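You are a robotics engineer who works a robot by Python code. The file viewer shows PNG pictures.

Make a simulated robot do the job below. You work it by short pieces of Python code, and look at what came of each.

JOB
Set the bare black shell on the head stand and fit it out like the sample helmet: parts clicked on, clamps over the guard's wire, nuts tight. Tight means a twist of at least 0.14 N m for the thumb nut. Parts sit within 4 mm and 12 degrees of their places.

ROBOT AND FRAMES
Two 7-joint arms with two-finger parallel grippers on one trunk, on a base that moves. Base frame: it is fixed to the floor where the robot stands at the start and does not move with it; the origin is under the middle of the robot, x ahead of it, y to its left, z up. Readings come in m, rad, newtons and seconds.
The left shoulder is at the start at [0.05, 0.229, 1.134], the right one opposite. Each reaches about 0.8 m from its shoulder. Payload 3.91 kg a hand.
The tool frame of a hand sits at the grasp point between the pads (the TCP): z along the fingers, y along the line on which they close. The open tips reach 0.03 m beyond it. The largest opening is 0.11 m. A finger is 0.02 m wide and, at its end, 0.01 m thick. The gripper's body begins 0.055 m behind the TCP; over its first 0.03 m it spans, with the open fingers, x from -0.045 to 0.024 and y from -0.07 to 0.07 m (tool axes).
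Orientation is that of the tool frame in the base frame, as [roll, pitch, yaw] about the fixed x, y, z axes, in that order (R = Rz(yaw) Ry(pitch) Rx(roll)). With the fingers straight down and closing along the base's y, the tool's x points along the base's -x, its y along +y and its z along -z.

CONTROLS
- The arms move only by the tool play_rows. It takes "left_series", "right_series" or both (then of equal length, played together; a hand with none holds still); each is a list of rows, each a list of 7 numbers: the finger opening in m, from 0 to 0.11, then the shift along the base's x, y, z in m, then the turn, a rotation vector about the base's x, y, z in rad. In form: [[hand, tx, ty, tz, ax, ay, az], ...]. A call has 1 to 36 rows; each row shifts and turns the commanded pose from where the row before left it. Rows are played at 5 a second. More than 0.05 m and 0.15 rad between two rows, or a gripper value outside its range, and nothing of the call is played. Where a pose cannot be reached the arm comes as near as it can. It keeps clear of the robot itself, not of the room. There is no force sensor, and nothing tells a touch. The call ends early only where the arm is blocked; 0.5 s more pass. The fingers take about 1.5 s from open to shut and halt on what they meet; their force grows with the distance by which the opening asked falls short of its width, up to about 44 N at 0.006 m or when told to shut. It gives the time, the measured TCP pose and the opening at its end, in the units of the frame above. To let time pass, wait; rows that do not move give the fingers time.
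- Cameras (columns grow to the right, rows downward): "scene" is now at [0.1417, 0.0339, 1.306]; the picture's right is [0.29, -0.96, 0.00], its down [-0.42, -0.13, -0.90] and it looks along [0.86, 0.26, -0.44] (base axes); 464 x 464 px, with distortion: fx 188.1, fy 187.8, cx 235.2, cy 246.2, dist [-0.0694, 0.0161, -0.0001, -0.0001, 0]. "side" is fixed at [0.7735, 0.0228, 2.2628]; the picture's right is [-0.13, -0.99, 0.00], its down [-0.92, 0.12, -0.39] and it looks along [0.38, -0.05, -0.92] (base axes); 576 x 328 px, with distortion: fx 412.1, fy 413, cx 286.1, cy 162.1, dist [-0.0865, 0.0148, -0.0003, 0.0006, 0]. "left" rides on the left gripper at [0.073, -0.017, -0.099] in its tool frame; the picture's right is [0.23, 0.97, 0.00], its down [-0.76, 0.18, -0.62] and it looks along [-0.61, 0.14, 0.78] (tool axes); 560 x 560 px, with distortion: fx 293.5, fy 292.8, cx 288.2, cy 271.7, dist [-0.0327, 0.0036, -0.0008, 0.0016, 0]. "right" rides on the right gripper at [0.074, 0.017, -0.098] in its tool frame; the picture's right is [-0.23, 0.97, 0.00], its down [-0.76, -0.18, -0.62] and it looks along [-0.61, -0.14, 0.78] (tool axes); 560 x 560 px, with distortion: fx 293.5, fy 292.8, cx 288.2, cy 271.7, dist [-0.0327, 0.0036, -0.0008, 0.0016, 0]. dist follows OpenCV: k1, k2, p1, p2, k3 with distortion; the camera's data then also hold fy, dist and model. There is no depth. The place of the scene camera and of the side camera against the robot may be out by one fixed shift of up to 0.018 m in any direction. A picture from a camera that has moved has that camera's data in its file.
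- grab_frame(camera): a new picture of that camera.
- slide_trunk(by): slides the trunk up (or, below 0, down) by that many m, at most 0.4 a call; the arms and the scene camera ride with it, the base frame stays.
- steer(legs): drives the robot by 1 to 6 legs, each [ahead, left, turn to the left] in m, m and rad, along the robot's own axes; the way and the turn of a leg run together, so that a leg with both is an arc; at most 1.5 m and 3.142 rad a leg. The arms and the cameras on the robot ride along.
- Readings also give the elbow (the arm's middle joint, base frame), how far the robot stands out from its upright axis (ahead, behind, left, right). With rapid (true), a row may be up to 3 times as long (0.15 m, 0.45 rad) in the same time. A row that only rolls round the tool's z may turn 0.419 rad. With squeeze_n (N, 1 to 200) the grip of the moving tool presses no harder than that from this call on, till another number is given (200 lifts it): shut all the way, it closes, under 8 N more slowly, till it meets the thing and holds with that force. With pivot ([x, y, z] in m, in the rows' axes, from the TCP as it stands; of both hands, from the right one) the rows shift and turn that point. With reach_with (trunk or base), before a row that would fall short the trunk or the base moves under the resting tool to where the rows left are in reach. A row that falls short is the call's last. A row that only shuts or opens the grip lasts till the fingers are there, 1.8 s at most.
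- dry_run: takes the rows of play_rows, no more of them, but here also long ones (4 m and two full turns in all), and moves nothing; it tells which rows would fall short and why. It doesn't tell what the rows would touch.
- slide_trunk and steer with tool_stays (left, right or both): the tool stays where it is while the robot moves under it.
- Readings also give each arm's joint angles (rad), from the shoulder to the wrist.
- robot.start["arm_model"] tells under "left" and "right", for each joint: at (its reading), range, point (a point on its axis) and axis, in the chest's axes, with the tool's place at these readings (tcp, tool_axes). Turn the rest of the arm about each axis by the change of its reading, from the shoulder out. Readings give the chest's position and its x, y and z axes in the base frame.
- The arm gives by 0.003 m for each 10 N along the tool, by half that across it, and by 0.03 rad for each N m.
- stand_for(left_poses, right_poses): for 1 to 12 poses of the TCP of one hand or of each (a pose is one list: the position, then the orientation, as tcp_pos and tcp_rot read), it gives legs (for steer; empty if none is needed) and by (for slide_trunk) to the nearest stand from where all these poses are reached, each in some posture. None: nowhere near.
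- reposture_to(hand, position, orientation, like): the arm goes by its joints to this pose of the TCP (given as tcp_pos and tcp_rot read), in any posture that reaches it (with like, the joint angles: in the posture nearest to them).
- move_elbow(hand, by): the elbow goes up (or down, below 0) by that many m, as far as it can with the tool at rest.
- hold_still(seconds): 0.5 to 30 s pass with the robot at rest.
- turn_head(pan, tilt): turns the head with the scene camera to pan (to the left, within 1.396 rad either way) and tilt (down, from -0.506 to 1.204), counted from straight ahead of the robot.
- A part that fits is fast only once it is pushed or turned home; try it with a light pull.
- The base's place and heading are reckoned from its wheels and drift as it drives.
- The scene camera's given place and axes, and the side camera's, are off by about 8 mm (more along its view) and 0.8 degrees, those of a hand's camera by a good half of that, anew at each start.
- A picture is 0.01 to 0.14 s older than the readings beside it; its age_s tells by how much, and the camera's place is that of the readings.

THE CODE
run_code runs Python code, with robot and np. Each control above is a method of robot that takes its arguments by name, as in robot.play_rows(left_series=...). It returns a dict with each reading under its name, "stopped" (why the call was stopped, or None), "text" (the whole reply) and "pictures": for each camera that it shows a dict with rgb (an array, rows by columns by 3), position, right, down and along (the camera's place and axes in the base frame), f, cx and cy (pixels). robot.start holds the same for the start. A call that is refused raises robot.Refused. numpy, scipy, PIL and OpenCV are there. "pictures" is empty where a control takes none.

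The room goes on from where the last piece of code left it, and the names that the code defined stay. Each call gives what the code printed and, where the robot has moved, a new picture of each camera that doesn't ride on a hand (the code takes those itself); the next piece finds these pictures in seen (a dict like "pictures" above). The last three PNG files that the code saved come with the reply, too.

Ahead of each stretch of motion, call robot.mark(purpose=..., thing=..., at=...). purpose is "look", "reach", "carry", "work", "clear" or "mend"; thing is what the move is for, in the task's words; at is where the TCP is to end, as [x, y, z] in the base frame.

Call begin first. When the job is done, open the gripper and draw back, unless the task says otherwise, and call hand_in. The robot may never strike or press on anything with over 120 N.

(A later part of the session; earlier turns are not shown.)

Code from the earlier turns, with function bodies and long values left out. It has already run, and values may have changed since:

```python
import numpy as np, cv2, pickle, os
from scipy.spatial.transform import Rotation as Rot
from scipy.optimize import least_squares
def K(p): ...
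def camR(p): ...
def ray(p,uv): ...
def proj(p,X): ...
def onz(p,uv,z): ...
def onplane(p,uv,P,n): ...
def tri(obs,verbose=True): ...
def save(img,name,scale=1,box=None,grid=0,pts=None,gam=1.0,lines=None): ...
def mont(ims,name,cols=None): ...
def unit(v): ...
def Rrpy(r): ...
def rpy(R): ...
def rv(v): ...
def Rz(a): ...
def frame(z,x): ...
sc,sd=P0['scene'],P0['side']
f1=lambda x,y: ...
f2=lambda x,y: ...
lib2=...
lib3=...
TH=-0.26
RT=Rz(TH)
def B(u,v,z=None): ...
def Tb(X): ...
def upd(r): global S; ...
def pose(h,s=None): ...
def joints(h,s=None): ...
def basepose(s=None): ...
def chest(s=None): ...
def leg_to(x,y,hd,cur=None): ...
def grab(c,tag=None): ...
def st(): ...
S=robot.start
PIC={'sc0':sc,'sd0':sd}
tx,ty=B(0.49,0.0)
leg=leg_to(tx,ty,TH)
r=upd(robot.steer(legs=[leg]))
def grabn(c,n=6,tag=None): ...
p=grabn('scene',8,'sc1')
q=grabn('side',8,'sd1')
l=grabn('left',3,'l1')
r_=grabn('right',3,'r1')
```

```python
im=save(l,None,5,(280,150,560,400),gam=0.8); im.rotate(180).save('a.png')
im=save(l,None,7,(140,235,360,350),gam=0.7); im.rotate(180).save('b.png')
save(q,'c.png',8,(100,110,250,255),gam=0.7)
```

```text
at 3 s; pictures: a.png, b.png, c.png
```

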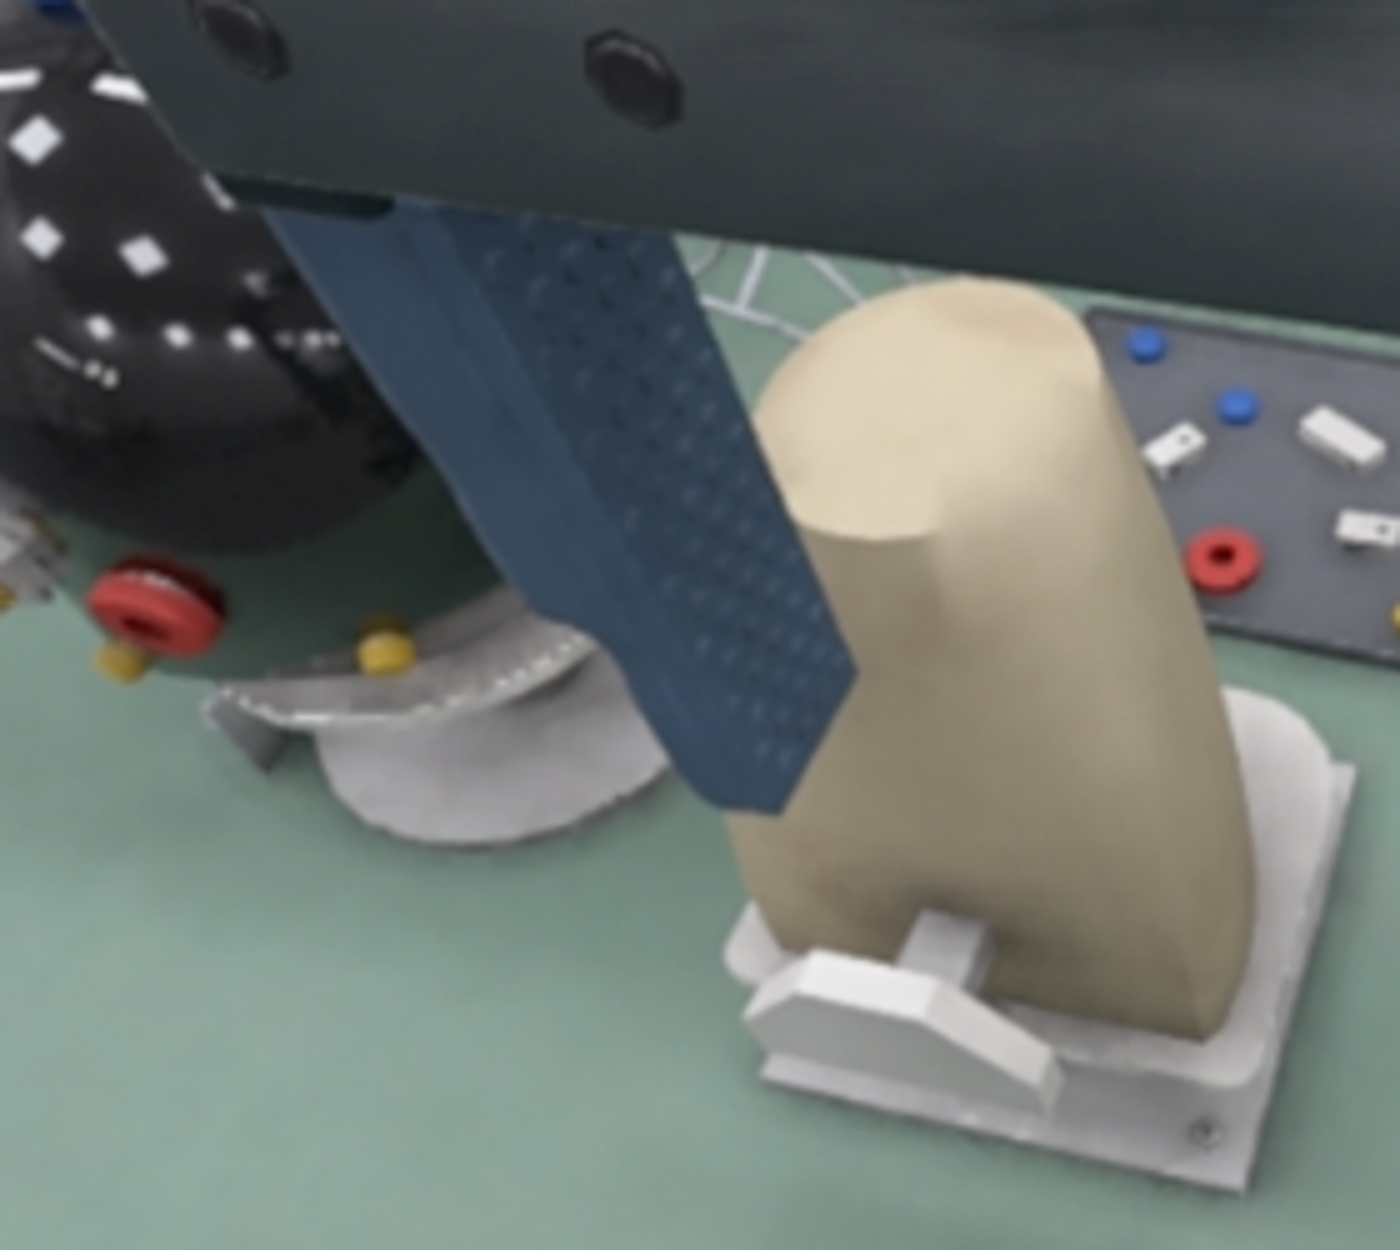

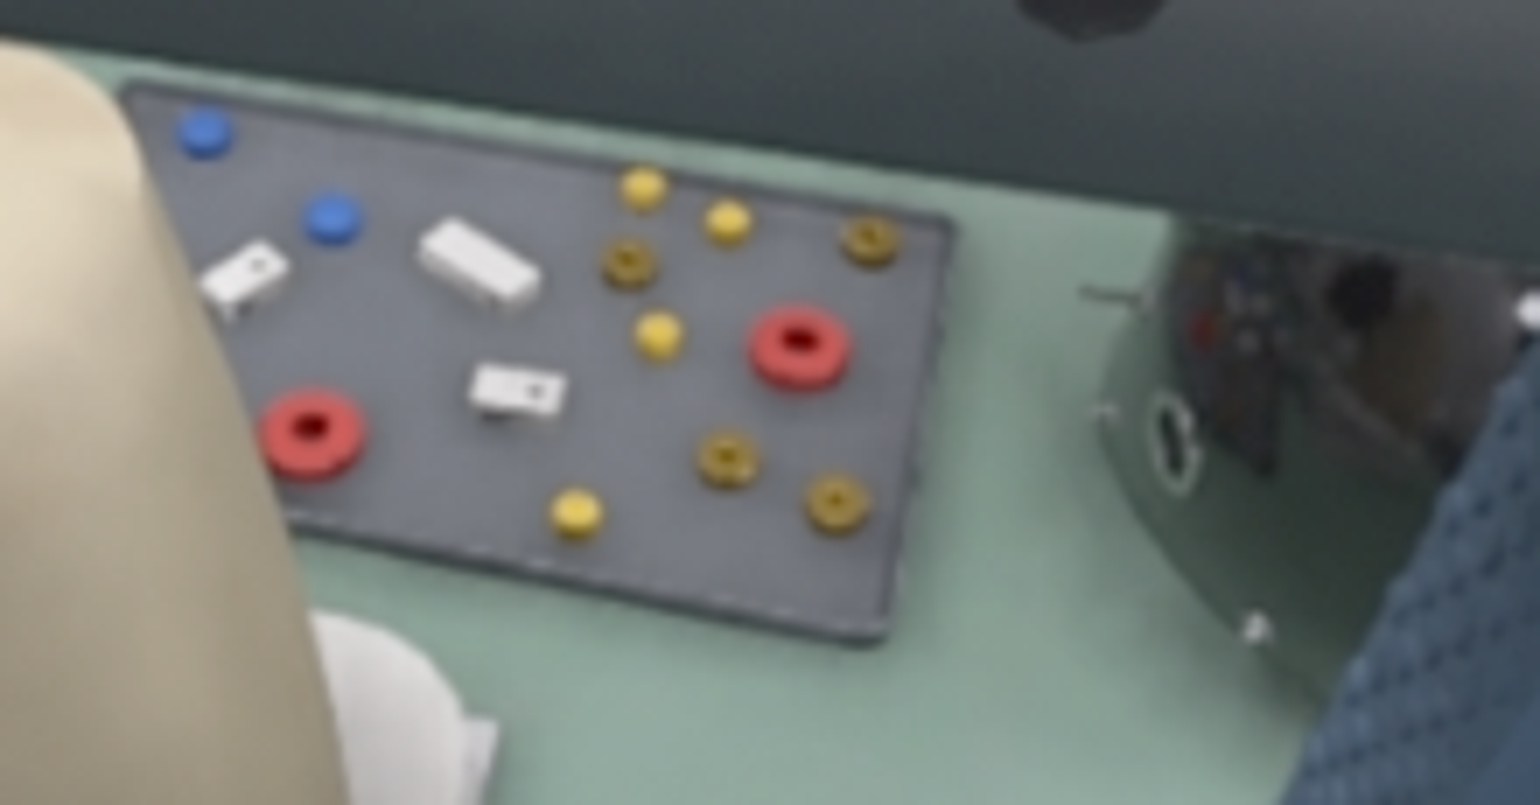

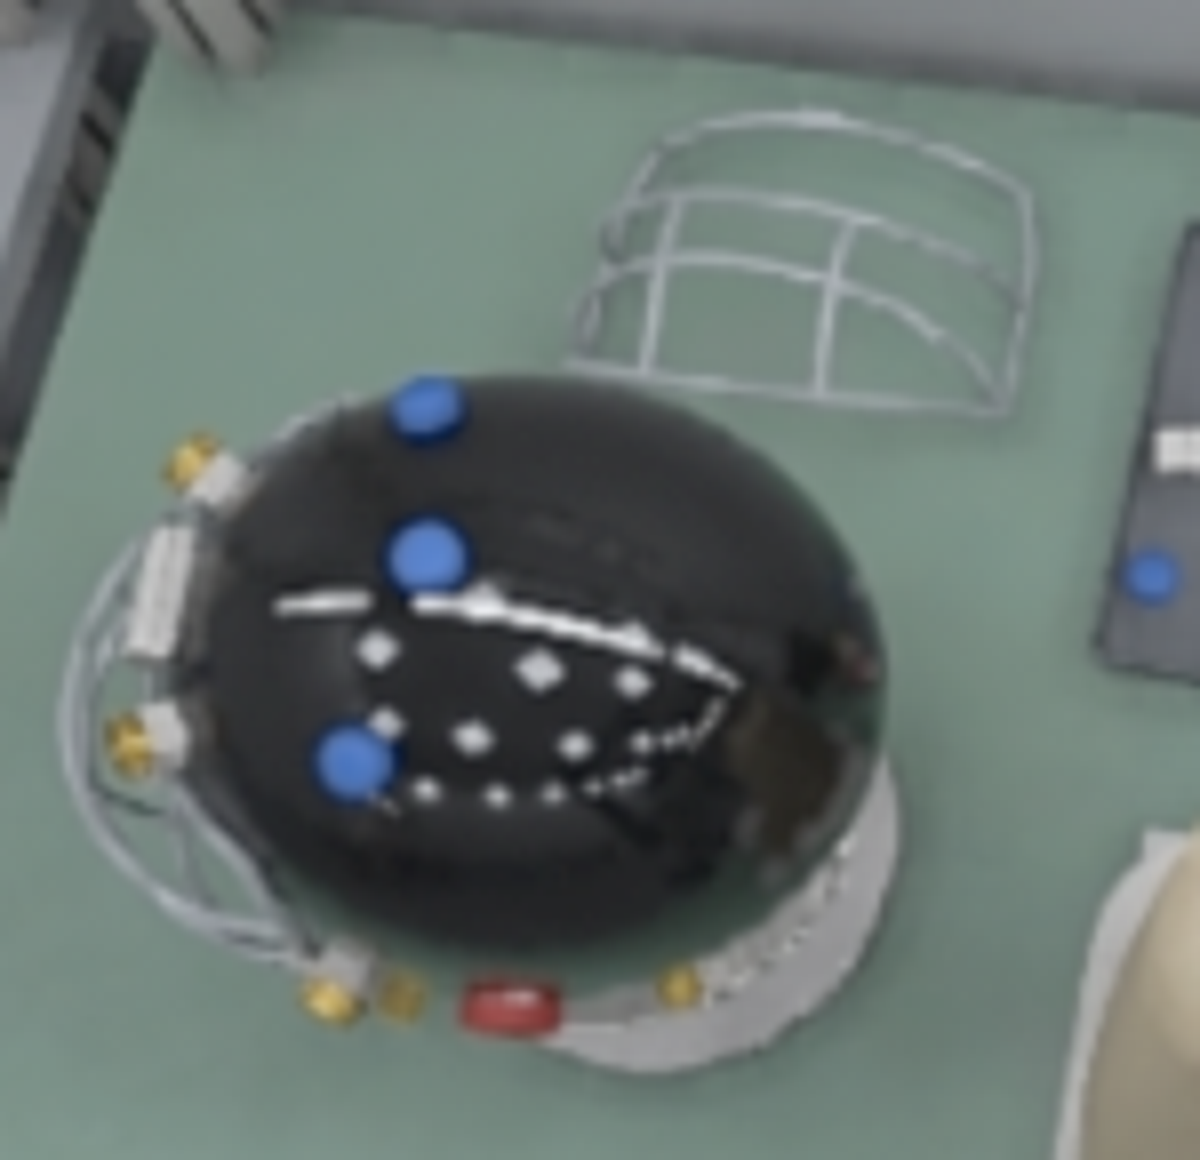

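```python
save(q,'a.png',11,(345,125,450,230),grid=10,gam=0.55)
save(p,'b.png',12,(275,210,370,305),grid=10,gam=0.6)
save(q,'c.png',9,(220,130,350,290),grid=10,gam=0.9)
```

```text
at 3 s; pictures: a.png, b.png, c.png
```

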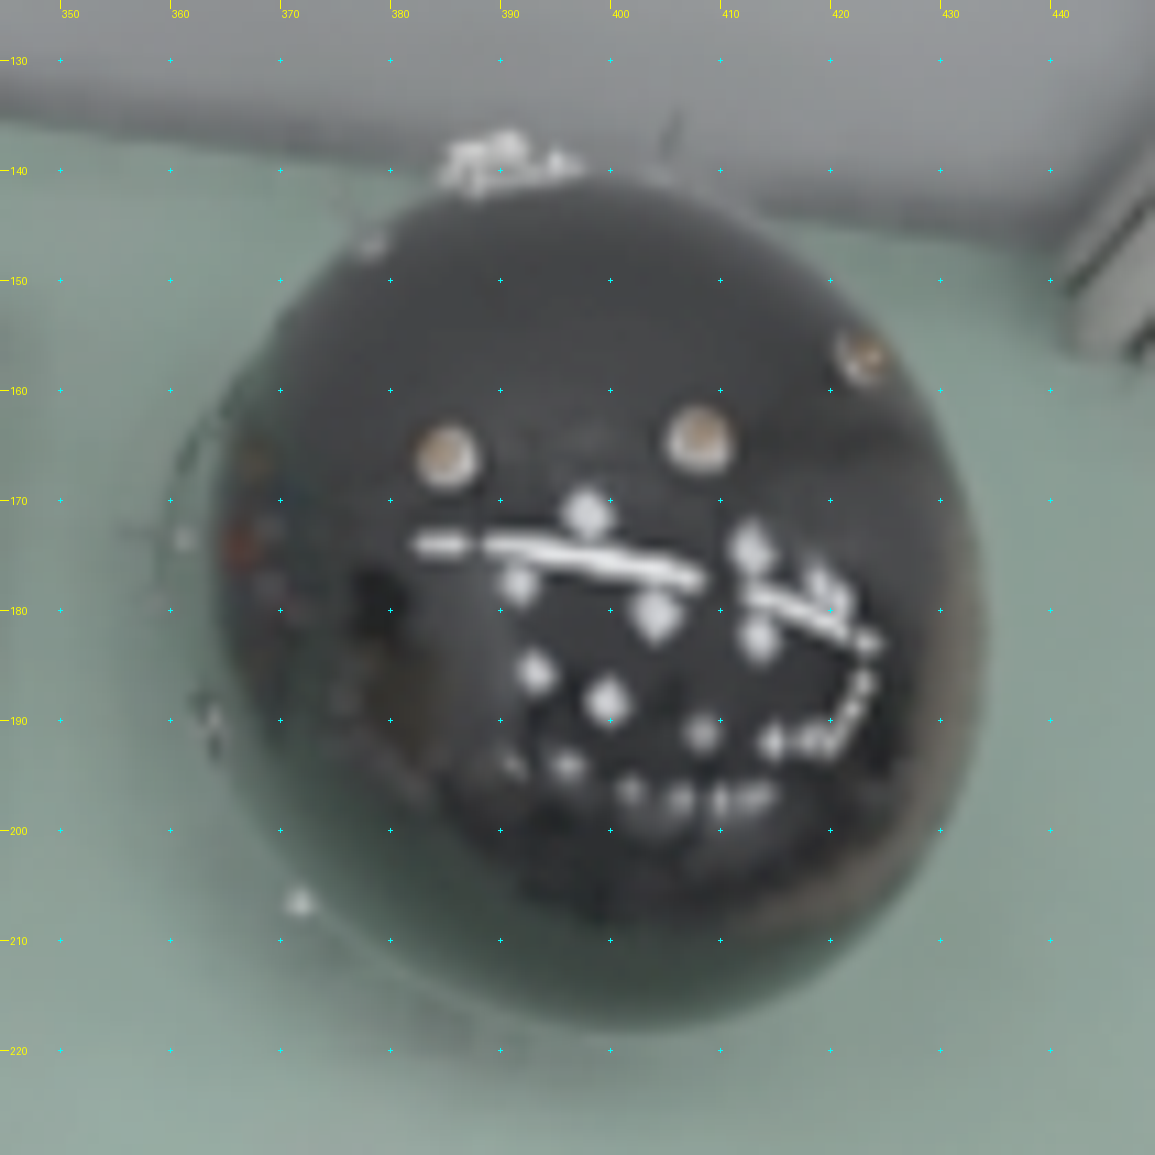

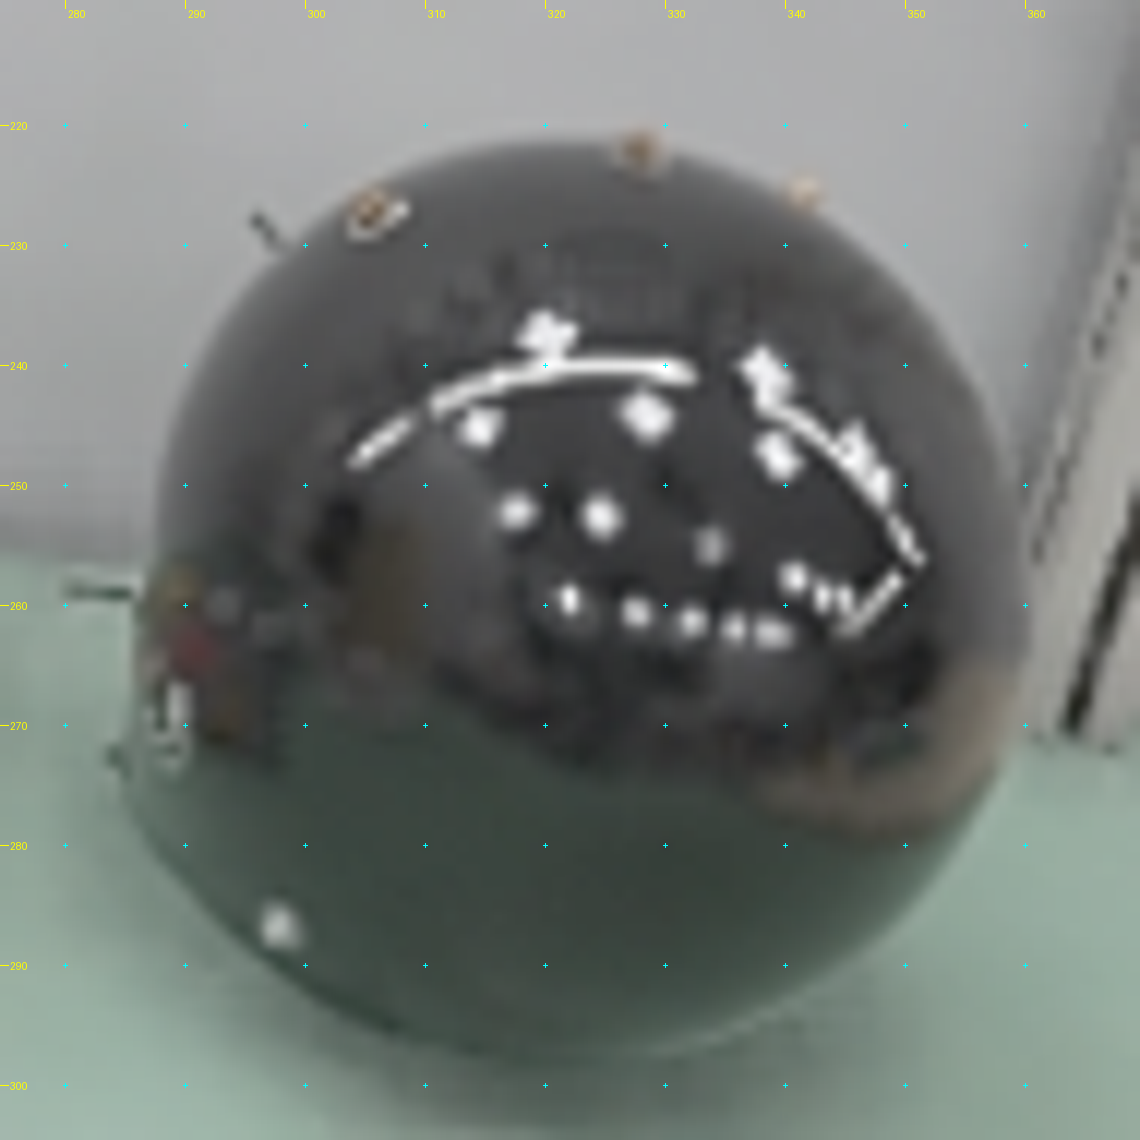

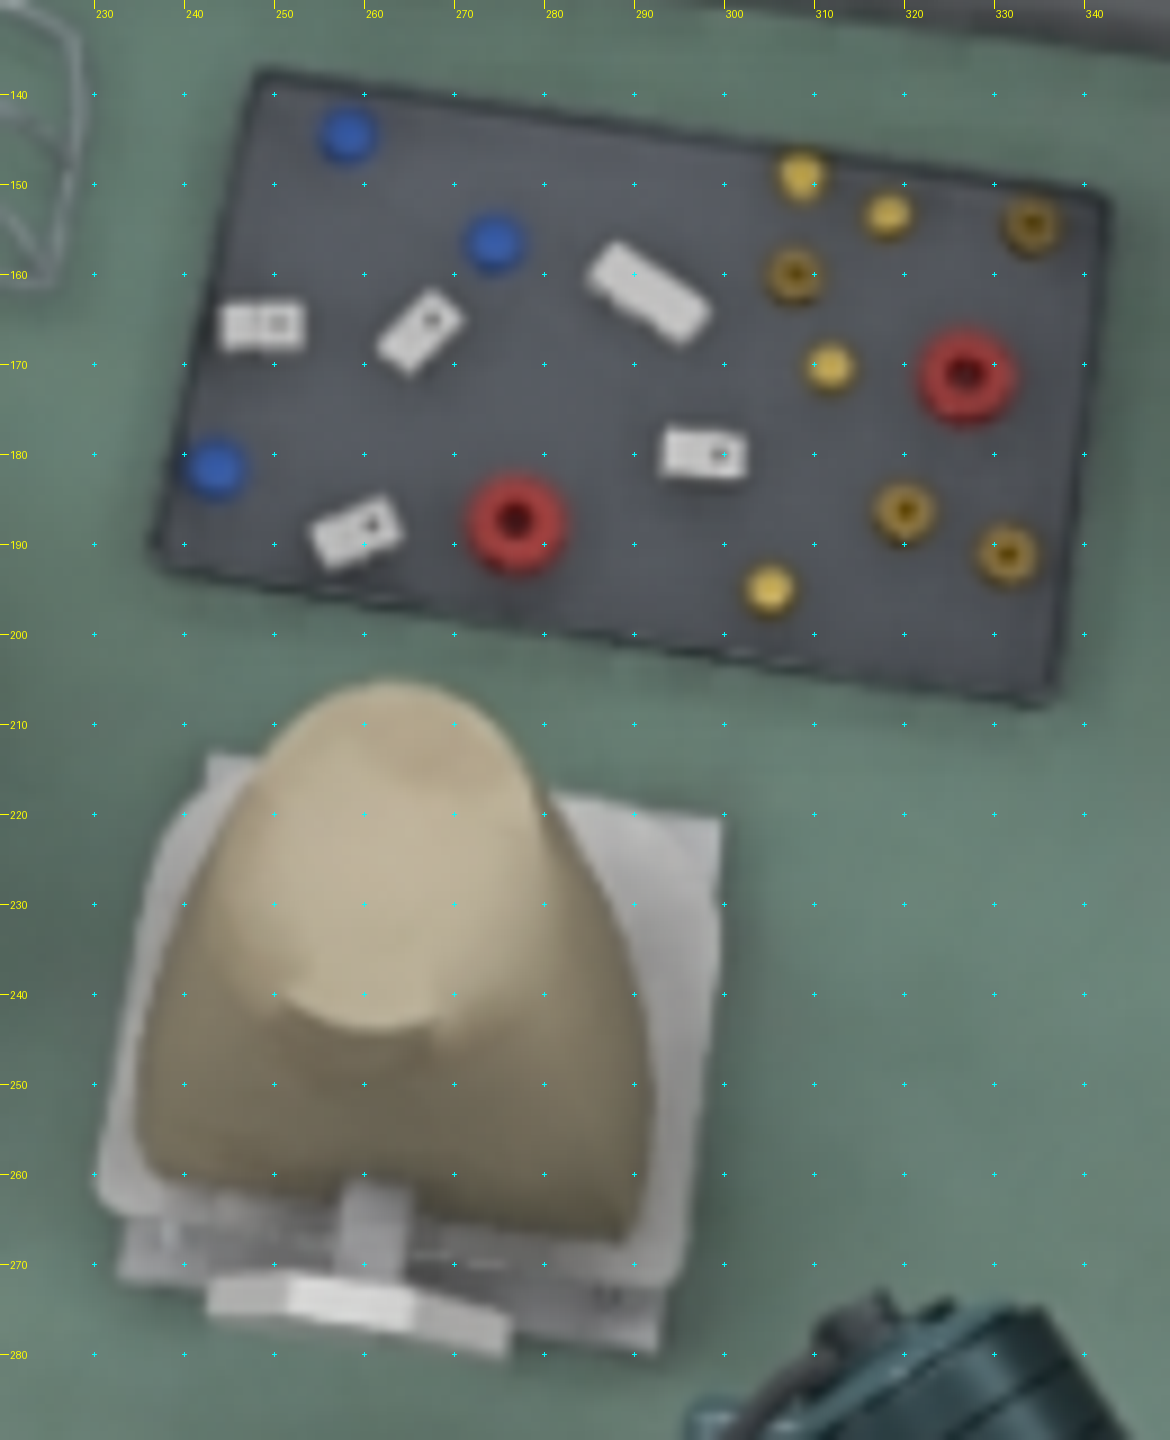

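```python
lib4=r'''
from scipy import ndimage as ndi
def chroma(img,col):
    a=img.astype(float); R,G,Bl=a[...,0],a[...,1],a[...,2]
    if col=='red': return R-(G+Bl)/2
    if col=='blue': return Bl-(R+G)/2
    if col=='yellow': return (R+G)/2-Bl
    if col=='white': return a.min(2)
    if col=='dark': return -a.mean(2)
def blob(p,uv,rad,col,frac=0.5,up=4,ret=False):
    u,v=int(round(uv[0])),int(round(uv[1])); r=int(rad*1.8+3)
    x0,y0=max(0,u-r),max(0,v-r); w=chroma(p['rgb'][y0:v+r+1,x0:u+r+1],col)
    w=cv2.resize(w,None,fx=up,fy=up,interpolation=cv2.INTER_CUBIC)
    yy,xx=np.mgrid[:w.shape[0],:w.shape[1]]; X=(xx+.5)/up-.5+x0; Y=(yy+.5)/up-.5+y0
    d=np.hypot(X-uv[0],Y-uv[1]); near=d<rad
    bg=np.percentile(w,25); hi=np.percentile(w[near],85); m=w>bg+frac*(hi-bg)
    lab,n=ndi.label(m); k=np.bincount(lab[near&m]).argmax(); m=ndi.binary_fill_holes(lab==k)
    c=np.array([X[m].mean(),Y[m].mean()])
    if ret: return c,np.c_[X[m&~ndi.binary_erosion(m)],Y[m&~ndi.binary_erosion(m)]],np.sqrt(m.sum()/np.pi)/up
    return c
CAL={c:np.zeros(6) for c in('side','scene','left','right')}
DR={}
def corr(p,cal=None,dr=None):
    cal=(CAL if cal is None else cal)[p['cam']]; R=camR(p); o=np.array(p['position'])+R@cal[:3]; R=R@rv(cal[3:])
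    dr=DR if dr is None else dr
    if p['cam']!='side' and p.get('stand') in dr:
        d=dr[p['stand']]; b=np.r_[p['S']['robot x, y, heading'][:2],0]; Q=Rz(d[2]); o=Q@(o-b)+b+np.r_[d[:2],0]; R=Q@R
    q=dict(p); q.update(position=o,right=R[:,0],down=R[:,1],along=R[:,2]); return q
def BA(OBS,X0,free_stands=(),cams=('side','scene','left','right'),verbose=True,extra=None):
    names=sorted({o[1] for o in OBS}); idx={n:i for i,n in enumerate(names)}
    sig={'side':np.r_[[.013]*3,[.012]*3],'scene':np.r_[[.013]*3,[.012]*3],'left':np.r_[[.004]*3,[.007]*3],'right':np.r_[[.004]*3,[.007]*3]}
    byp={}
    for o in OBS: byp.setdefault(o[0],[]).append(o)
    def un(x):
        cal=dict(CAL); cal.update({c:x[6*i:6*i+6] for i,c in enumerate(cams)}); k=6*len(cams)
        dr={s:x[k+3*i:k+3*i+3] for i,s in enumerate(free_stands)}; k+=3*len(free_stands)
        return cal,dr,x[k:].reshape(-1,3)
    def f(x):
        cal,dr,X=un(x); r=[]
        for t,os_ in byp.items():
            pr=np.atleast_2d(proj(corr(PIC[t],cal,dr),X[[idx[o[1]] for o in os_]]))
            r.append(((pr-np.array([o[2] for o in os_]))/np.array([[o[3]] for o in os_])).ravel())
        for c in cams: r.append(cal[c]/sig[c])
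        for s in dr: r.append(dr[s]/np.array([.01,.01,.01]))
        if extra: r.append(extra({n:X[idx[n]] for n in names}))
        return np.concatenate(r)
    x0=np.r_[np.concatenate([CAL[c] for c in cams]) if cams else [],np.concatenate([DR.get(s,np.zeros(3)) for s in free_stands]) if free_stands else [],np.concatenate([X0[n] for n in names])]
    s=least_squares(f,x0,loss='soft_l1',f_scale=2,x_scale=0.01); cal,dr,X=un(s.x)
    if verbose:
        for t,os_ in byp.items():
            e=np.atleast_2d(proj(corr(PIC[t],cal,dr),X[[idx[o[1]] for o in os_]]))-np.array([o[2] for o in os_]); n=np.linalg.norm(e,axis=1)
            print(t,len(os_),'rms %.2f'%np.sqrt((n**2).mean()),'worst',os_[n.argmax()][1],e[n.argmax()].round(1))
        for c in cams: print(c,(cal[c][:3]*1000).round(1),np.degrees(cal[c][3:]).round(2))
        print(dr)
    return cal,dr,{n:X[idx[n]] for n in names}
'''
open('lib4.py','w').write(lib4); exec(lib4)
PIC['sc0']['stand']=0
for t in('sc1','l1','r1'): PIC[t]['stand']=1
tray={'B1':((258.2,144.5),'blue',.0115),'B2':((274.4,156.5),'blue',.0115),'B3':((243.6,181.6),'blue',.0115),'R1':((277,187.8),'red',.02),'R2':((327,171.3),'red',.02),
'Y1':((308.7,149),'yellow',.009),'Y2':((318.3,153.5),'yellow',.009),'Y3':((311.9,170.3),'yellow',.009),'Y4':((305.2,195),'yellow',.009),
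'N1':((334.3,154.5),'yellow',.011),'N2':((308,160.2),'yellow',.011),'N3':((320.1,186.4),'yellow',.011),'N4':((331.6,191.2),'yellow',.011),
'C1':((248.7,165.8),'white',.015),'C2':((266.2,166.4),'white',.015),'C3':((259.2,188.8),'white',.015),'C4':((297.8,179.9),'white',.015),'BU':((291.7,162),'white',.02)}
OBS=[];X0={}
for n,(uv,col,rad) in tray.items():
    c=blob(q,uv,rad*412/1.5,col); OBS.append(('sd1',n,c,.3)); X0[n]=onz(q,c,0.878)
g1=lambda x,y:(190+(x+.5)/7-.5,210+(y+.5)/7-.5)
sc1pts={'B1':(121,301),'B2':(190,342),'R1':(152,437),'R2':(470,408),'Y1':(384,334),'Y2':(432,352),'Y3':(381,401),'Y4':(313,482),'N1':(522,361),'N2':(368,368),'N3':(414,461),'N4':(485,485),'C2':(127,362),'C4':(288,419),'BU':(274,361)}
for n,xy in sc1pts.items():
    OBS.append(('sc1',n,blob(p,g1(*xy),tray[n][2]*188/.85,tray[n][1]),.3))
g2=lambda x,y:(140+(1539-x+.5)/7-.5,235+(804-y+.5)/7-.5)
l1pts={'B1':(205,132),'B2':(333,218),'R1':(312,432),'R2':(800,347),'Y1':(643,188),'Y2':(728,221),'Y3':(659,334),'Y4':(577,513),'N1':(870,240),'N2':(630,262),'N3':(728,460),'N4':(837,503),'C4':(518,390),'BU':(479,263)}
for n,xy in l1pts.items():
    OBS.append(('l1',n,blob(l,g2(*xy),tray[n][2]*293/.8,tray[n][1]),.3))
g3=lambda x,y:(50+(x+.5)/7-.5,175+(y+.5)/7-.5)
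g4=lambda x,y:(280+(1399-x+.5)/5-.5,150+(1249-y+.5)/5-.5)
g5=lambda x,y:(220+(x+.5)/9-.5,130+(y+.5)/9-.5)
g6=lambda x,y:(100+(x+.5)/8-.5,110+(y+.5)/8-.5)
man={'baseFR':[('sd1',g5(657,1350)),('sc1',g3(1040,1172)),('l1',g4(1246,1188)),('sc0',f2(545,555))],
'baseBR':[('sd1',g5(722,820)),('sc1',g3(1219,829)),('l1',g4(1354,768))],
'baseFL':[('sd1',g5(118,1277)),('sc1',g3(598,1034)),('l1',g4(761,1075)),('sc0',f2(341,506))],
'screwFR':[('sd1',g5(606,1296)),('sc1',g3(1009,1113)),('l1',g4(1205,1132))],
'restFL':[('sd1',g5(288,1312)),('sc1',g3(611,777)),('l1',g4(801,993))],
'restFR':[('sd1',g5(412,1330)),('sc1',g3(714,803)),('l1',g4(924,1019))],
'restBR':[('sd1',g5(416,1288)),('sc1',g3(745,779)),('l1',g4(939,978))],
'restBL':[('sd1',g5(292,1271)),('sc1',g3(641,757)),('l1',g4(812,950))],
'sV0':[('sd1',(408.3,164)),('sc1',(327.8,222.2)),('sc0',f2(982,266))],
'sVL':[('sd1',(385.2,165.8)),('sc1',(305.4,227.2)),('sc0',f2(899,281))],
'sVR':[('sd1',(423.2,157)),('sc1',(341.5,225.6))],
'sSnapB':[('sd1',(371.9,206.6)),('sc1',(298,286.8)),('l1',g2(1256,627)),('sc0',f2(849,478))],
'sSnapF':[('sd1',(361.2,173.7)),('sc1',(284.5,273)),('l1',g2(1105,411)),('sc0',f2(795,447))],
'sEar':[('sd1',(363.8,190.6)),('sc1',(288.6,269.6)),('l1',g2(1174,442)),('sc0',f2(820,420))],
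'mB0':[('sd1',g6(428,556)),('sc1',g3(343,82)),('sc0',f2(254,115))],
'mBL':[('sd1',g6(354,762)),('sc1',g3(190,159)),('sc0',f2(209,139))],
'mR':[('sd1',g6(510,1008)),('sc1',g3(234,531)),('l1',g4(156,608)),('sc0',f2(203,292))],
'mYB':[('sd1',g6(680,986)),('sc1',g3(397,607)),('l1',g4(386,649)),('sc0',f2(257,331))],
'mYF':[('sd1',g6(402,998)),('sc1',g3(202,608)),('l1',g4(124,658)),('sc0',f2(162,332))],
'mNS':[('sd1',g6(331,1001)),('sc1',g3(116,504))],
'mNT':[('sd1',g6(130,745)),('sc1',g3(86,239))],
}
for n,os_ in man.items():
    for t,uv in os_: OBS.append((t,n,np.array(uv),.5))
    X0[n]=tri([(PIC[t],uv) for t,uv in os_],False)
cal,dr,X=BA(OBS,X0,free_stands=(0,),cams=('side','scene','left'))
for n in X: print(n,Tb(X[n]))
```

```text
sd1 39 rms 0.39 worst sSnapF [-1.9  0.7]
sc1 36 rms 0.32 worst N2 [-1.2 -0.1]
l1 28 rms 0.32 worst sSnapF [-0.1  1.3]
sc0 12 rms 0.50 worst sSnapF [0.4 1.4]
side [-4.8  3.1 -6. ] [-0.02 -0.17 -0.21]
scene [-6.2  0.1 -7.6] [ 0.67 -0.84 -0.05]
left [-1.3  0.5  1.3] [-0.07 -0.35  0.01]
{0: array([ 0.0064,  0.0043, -0.0058])}
B1 [1.3604 0.4173 0.8878]
B2 [1.3212 0.3501 0.8883]
B3 [ 1.6672  0.6571 -0.4406]
BU [1.3066 0.2854 0.8922]
C1 [1.4488 0.5069 0.4371]
C2 [1.2768 0.3739 0.8934]
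C3 [1.0146 0.3235 1.4238]
C4 [1.2408 0.255  0.8933]
N1 [1.3586 0.1354 0.8882]
N2 [1.3255 0.2278 0.885 ]
N3 [1.2292 0.1736 0.8879]
N4 [1.2173 0.1322 0.8878]
R1 [1.2025 0.3242 0.8918]
R2 [1.2882 0.1558 0.8914]
Y1 [1.3679 0.2306 0.8878]
Y2 [1.3552 0.1938 0.8879]
Y3 [1.2859 0.2096 0.888 ]
Y4 [1.1898 0.2222 0.8894]
baseBR [1.0951 0.2295 0.8899]
baseFL [0.8969 0.4275 0.8872]
baseFR [0.899  0.2264 0.8858]
mB0 [1.0631 0.6322 1.2384]
mBL [0.9953 0.6469 1.2165]
mNS [0.9401 0.6888 1.0737]
mNT [0.9991 0.7449 1.1757]
mR [0.9479 0.6246 1.0665]
mYB [0.9743 0.575  1.0243]
mYF [0.9548 0.6855 1.0124]
restBL [0.8864 0.3479 1.0539]
restBR [0.8868 0.3072 1.054 ]
restFL [0.8724 0.3452 1.0556]
restFR [0.8731 0.3064 1.0551]
sEar [1.2116 0.0282 0.9534]
sSnapB [ 1.173  -0.0097  0.9133]
sSnapF [1.296  0.0378 0.8821]
sV0 [ 1.2521 -0.0747  1.1238]
sVL [ 1.2464 -0.0091  1.1016]
sVR [ 1.2901 -0.1257  1.1057]
screwFR [0.915  0.2474 0.8901]
at 3 s; pictures: none, as the robot has not moved
```

```python
CAL.update(cal); DR.update(dr); XW=X
lib5=r'''
def ell_out(p,c,R,ax,n=120):
    o=np.array(p['position']); e=(R.T@(o-c))/ax; d=np.linalg.norm(e); e=e/d
    a=unit(np.cross(e,[0.1,0.2,1])); b=np.cross(e,a); t=np.linspace(0,2*np.pi,n,endpoint=False)
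    Q=e/d+np.sqrt(1-1/d**2)*(np.outer(np.cos(t),a)+np.outer(np.sin(t),b))
    return c+(Q*ax)@R.T
def ell_res(p,uvs,c,R,ax):
    out=[]
    for o,d in uvs:
        oo=(R.T@(o-c))/ax; dd=unit((R.T@d)/ax); out.append(np.linalg.norm(np.cross(oo,dd))-1)
    return np.array(out)*0.12
def edges(p,c,R,ax,w=4,zmin=-0.07,thr=25,n=120):
    P3=ell_out(p,c,R,ax,n); U=proj(p,P3); g=p['rgb'].astype(float).mean(2); out=[]
    Tn=np.roll(U,-1,0)-np.roll(U,1,0); N=np.c_[Tn[:,1],-Tn[:,0]]; N/=np.linalg.norm(N,axis=1)[:,None]
    if np.dot(N[0],U[0]-U.mean(0))<0: N=-N
    s=np.arange(-w,w+.01,.25)
    for k in range(len(U)):
        if (P3[k]-c)[2]<zmin: continue
        q=U[k]+np.outer(s,N[k])
        if q.min()<2 or q[:,0].max()>g.shape[1]-3 or q[:,1].max()>g.shape[0]-3: continue
        v=ndi.map_coordinates(g,[q[:,1],q[:,0]],order=1); dv=ndi.gaussian_filter1d(v,3,order=1); j=dv.argmax()
        if v[-1]-v[0]>thr and 1<j<len(s)-2: out.append(q[j])
    return np.array(out)
'''
open('lib5.py','w').write(lib5); exec(lib5)
def fit_ell(tags,c,yaw,ax,ws=(6,3,2),fixax=False,zmin=-0.07):
    for w in ws:
        E={t:edges(corr(PIC[t]),c,Rz(yaw),ax,w,zmin) for t in tags}; RY={t:[ray(corr(PIC[t]),u) for u in E[t]] for t in tags}
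        f=lambda x:np.concatenate([ell_res(None,RY[t],x[:3],Rz(yaw),ax if fixax else x[3:6]) for t in tags])*1000
        s=least_squares(f,np.r_[c,ax],loss='cauchy',f_scale=1.5); c=s.x[:3]; ax=ax if fixax else s.x[3:]
    print(Tb(c),ax,np.median(np.abs(s.fun)),len(s.fun)); return c,ax,E
cS,axS,E=fit_ell(['sd1','sc1','sc0'],B(1.22,-0.087,0.99),TH+0.358,np.array([.135,.115,.125]))
cM,axM,E2=fit_ell(['sd1','sc1','sc0'],B(1.06,0.60,1.10),TH+np.pi/2,axS)
mont([save(PIC[t],None,6,np.r_[proj(corr(PIC[t]),cS)-55,proj(corr(PIC[t]),cS)+55],lines=[proj(corr(PIC[t]),ell_out(corr(PIC[t]),cS,Rz(TH+.358),axS))],gam=.7) for t in('sd1','sc1')]+[save(PIC[t],None,6,np.r_[proj(corr(PIC[t]),cM)-55,proj(corr(PIC[t]),cM)+55],lines=[proj(corr(PIC[t]),ell_out(corr(PIC[t]),cM,Rz(TH+np.pi/2),axM))],gam=.7) for t in('sd1','sc1')],'a.png',2)
for n in X:
    if n[0]=='s' and n!='screwFR': print(n,(X[n]-cS)@Rz(TH+.358))
    if n[0]=='m': print(n,(X[n]-cM)@Rz(TH+np.pi/2))
```

```text
[ 1.2501 -0.0747  0.9932] [0.1291 0.1124 0.1275] 0.7966811926366635 263
[      1.1253       0.7058 -737255.1788] [   340.3984     95.684  737256.4184] 1.0730468513742153e-06 10
mB0 [    -0.0736      0.0622 737256.4172]
mBL [    -0.0589      0.1299 737256.3953]
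mNS [    -0.017       0.1852 737256.2525]
mNT [     0.0391      0.1262 737256.3545]
mR [    -0.0812      0.1774 737256.2453]
mYB [    -0.1308      0.151  737256.2031]
mYF [    -0.0203      0.1705 737256.1912]
sEar [-0.      0.1099 -0.0398]
sSnapB [-0.0494  0.088  -0.0798]
sSnapF [ 0.0824  0.0893 -0.111 ]
sV0 [ 0.0019 -0.0007  0.1306]
sVL [0.0195 0.0628 0.1084]
sVR [ 0.0196 -0.0618  0.1125]
at 3 s; pictures: a.png
```

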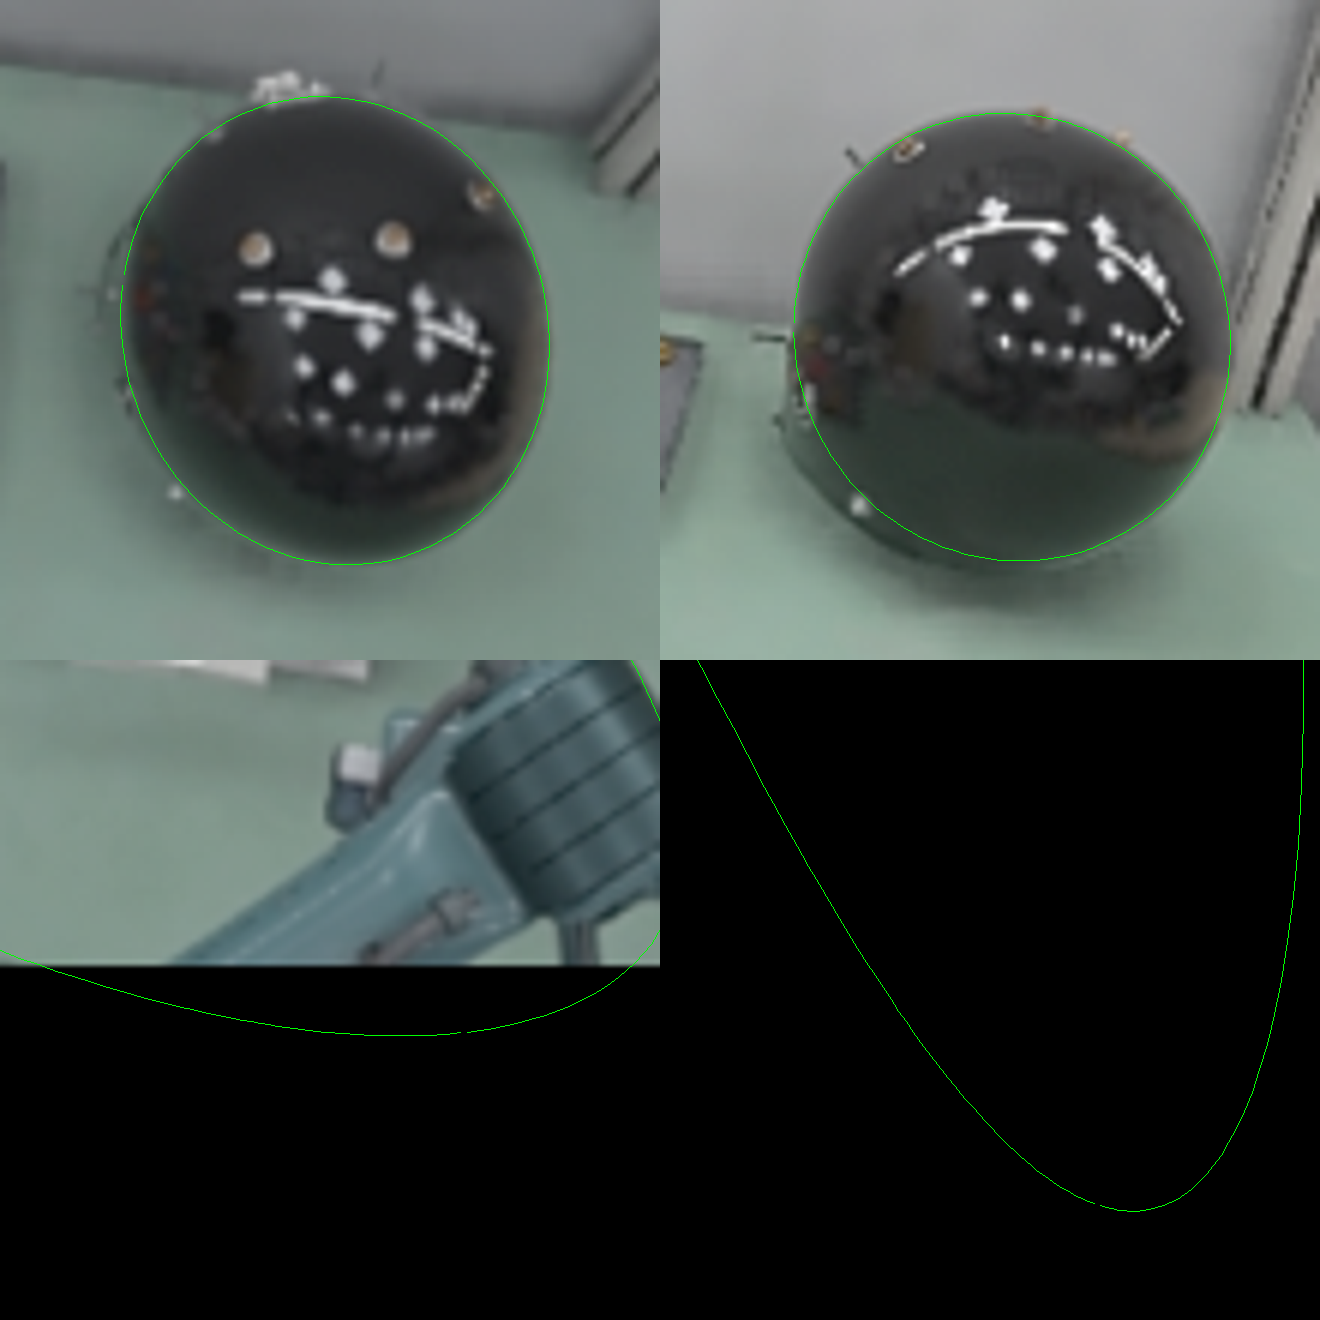

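```python
lib6=r'''
from scipy.spatial.transform import Slerp
def logR(R): return Rot.from_matrix(R).as_rotvec()
def TR(z,x):
    return RT@frame(z,x)
def dense(wps,blend=0.06,L=0.33):
    # wps: list of (p,R,g); polyline with rounded corners
    def lerp(a,b,t): return (a[0]+(b[0]-a[0])*t, rv(logR(b[1]@a[1].T)*t)@a[1], a[2]+(b[2]-a[2])*t)
    def dist(a,b): return max(np.linalg.norm(a[0]-b[0]),L*np.linalg.norm(logR(b[1]@a[1].T)),1e-6)
    out=[wps[0]]; cur=wps[0]
    for i in range(1,len(wps)):
        w=wps[i]
        if i<len(wps)-1 and blend>0:
            d0=dist(wps[i-1],w); d1=dist(w,wps[i+1]); b=min(blend,d0*.5,d1*.5)
            a=lerp(w,wps[i-1],b/d0); c=lerp(w,wps[i+1],b/d1)
            out+=[lerp(cur,a,t) for t in np.linspace(0,1,21)[1:]]
            out+=[lerp(lerp(a,w,t),lerp(w,c,t),t) for t in np.linspace(0,1,13)[1:]]; cur=c
        else: out+=[lerp(cur,w,t) for t in np.linspace(0,1,21)[1:]]; cur=w
    return out,lerp
def sample(wps,v=0.045,w=0.135,blend=0.06,n=None,ease=True):
    D,lerp=dense(wps,blend)
    ds=np.array([max(np.linalg.norm(b[0]-a[0])/v,np.linalg.norm(logR(b[1]@a[1].T))/w,abs(b[2]-a[2])/0.02,1e-9) for a,b in zip(D[:-1],D[1:])])
    s=np.r_[0,np.cumsum(ds)]
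    def prof(n):
        u=np.ones(n)
        if ease and n>=4: u[0]=.55;u[-1]=.3;u[-2]=.7
        elif ease and n>=2: u[-1]=.5
        return u
    if n is None:
        n=1
        while prof(n).sum()<s[-1]-1e-6: n+=1
    t=np.cumsum(prof(n)); t=t/t[-1]*s[-1]; out=[]
    for x in t:
        i=min(np.searchsorted(s,x,'right')-1,len(ds)-1); out.append(lerp(D[i],D[i+1],min(1,(x-s[i])/ds[i])))
    return out
def torows(start,ps):
    rows=[];p,R=start[:2]
    for q,Q,g in ps:
        rows.append([float(np.clip(g,0,.11))]+[float(x) for x in q-p]+[float(x) for x in logR(Q@R.T)]); p,R=q,Q
    return rows
GAP={'left':0.11,'right':0.11}
def cur(h): p,R=pose(h); return (p,R,GAP[h])
def fill(h,wps,start=None):
    out=[start or cur(h)]
    for w in wps:
        w=list(w)+[None]*(3-len(w)); out.append(tuple(o if x is None else (np.array(x,float) if k<2 else x) for k,(x,o) in enumerate(zip(w,out[-1]))))
    return out
def plan(h,wps,start=None,**k):
    W=fill(h,wps,start); return W[0],sample(W,**k)
def dry(h,wps,**k):
    s,ps=plan(h,wps,**k); rows=torows(s,ps)
    if len(rows)>36:
        s,ps=plan(h,wps,**dict(k,n=36)); rows=torows(s,ps)
    r=robot.dry_run(**{h+'_series':rows}); print(len(rows),'rows:',r['text']); return r
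LAST={}
def play(series,**kw):
    n=len(next(iter(series.values())))
    for i in range(0,n,36):
        r=upd(robot.play_rows(**{h+'_series':v[i:i+36] for h,v in series.items()},**kw))
        for h,v in series.items(): GAP[h]=v[i:i+36][-1][0]
        if r.get('stopped'): break
    return r
def err(h):
    p,R=pose(h); q,Q,_=LAST[h]; e=Tb(p-q)*1000; a=np.degrees(Tb(logR(R@Q.T)))
    print(h,'at',Tb(p),'err mm',e.round(1),'deg',a.round(2),'gap',S[h+'_finger_gap'],'q',joints(h).round(2),'elb',Tb(S[h+'_elbow']).round(2),'cz',S['chest position'][2]); return e
def go(h,wps,kw={},**k):
    s,ps=plan(h,wps,**k); LAST[h]=ps[-1]; r=play({h:torows(s,ps)},**kw); err(h); return r
def mark(purpose,thing,at): robot.mark(purpose=purpose,thing=thing,at=[round(float(x),4) for x in at])
'''
open('lib6.py','w').write(lib6); exec(lib6)
C=lambda t:corr(PIC[t])
for n,a,b in [('head top front L',g5(287,990),g3(690,328)),('head top front R',g5(437,1017),g3(803,340)),('head bottom FR',g5(630,1243),g3(1003,970)),('rest R top',g5(507,1355),g3(816,912)),('plate FR',g5(672,1284),g3(1043,1010))]:
    x,e=tri([(C('sd1'),a),(C('sc1'),b)]); print(n,Tb(x),e)
for uv in [g5(395,683),g5(240,840),g5(535,800),g5(375,1030)]: print(Tb(onz(C('sd1'),uv,1.175)))
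Rdn=TR([0,0,-1],[-1,0,0])
r=dry('left',[(B(0.998,0.328,1.27),Rdn),(B(0.998,0.328,1.17),Rdn),(None,Rz(-0.9)@Rdn),(None,Rz(-1.8)@Rdn)]); print({k:v for k,v in r.items() if k!='text'})
```

```text
head top front L [0.9508 0.3499 1.1803] [0.8 0.8]
head top front R [0.9493 0.3044 1.1806] [0.4 0.4]
head bottom FR [0.9231 0.2433 0.9585] [1.7 1.7]
rest R top [0.8737 0.2765 1.0191] [0.4 0.4]
plate FR [0.9134 0.2252 0.9533] [0.5 0.5]
[1.0504 0.3329 1.175 ]
[0.9954 0.3716 1.175 ]
[1.0199 0.2852 1.175 ]
[0.9443 0.3221 1.175 ]
23 rows: every row is in reach
{'stopped': None, 'every row is in reach': '', 'pictures': {}}
at 3 s; pictures: scene, side
```

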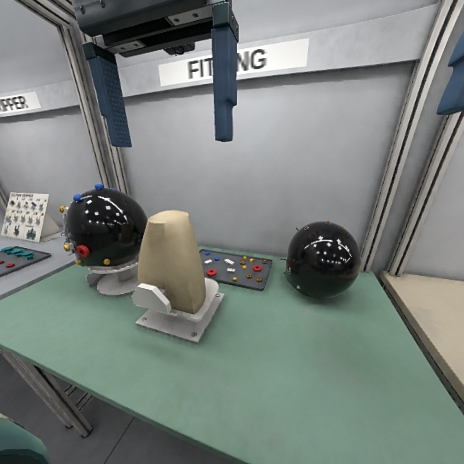

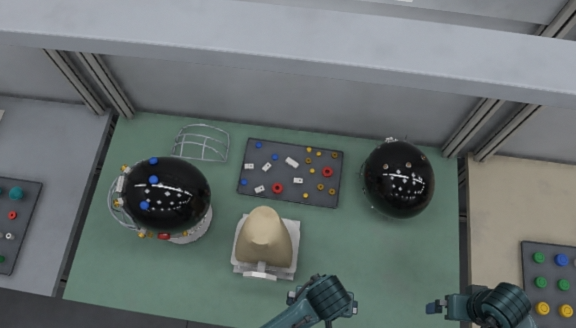

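```python
STAND=1
def shot(c,tag):
    p=grab(c,tag); p['stand']=STAND; return p
mark('reach','head stand',B(0.998,0.328,1.255))
go('left',[(B(0.92,0.275,1.30),Rdn)]); a=shot('left','l2')
go('left',[(B(0.998,0.328,1.255),Rdn)]); b=shot('left','l3')
save(a,None,2,(0,0,560,400)).rotate(180).save('a.png'); save(b,None,2,(0,0,560,400)).rotate(180).save('b.png')
```

```text
left at [0.9188 0.2745 1.2985] err mm [-1.2 -0.5 -1.5] deg [-0.09  0.11  0.14] gap 0.11 q [ 2.61  0.63 -2.1   1.23  2.28 -1.99  0.52] elb [0.68 0.4  1.35] cz 1.1344
left at [1.0009 0.3298 1.2562] err mm [2.9 1.8 1.2] deg [-0.09 -0.    0.14] gap 0.11 q [ 2.4   0.57 -2.14  0.9   2.14 -1.94  0.24] elb [0.73 0.38 1.33] cz 1.1344
at 6 s; pictures: scene, side, a.png, b.png
```

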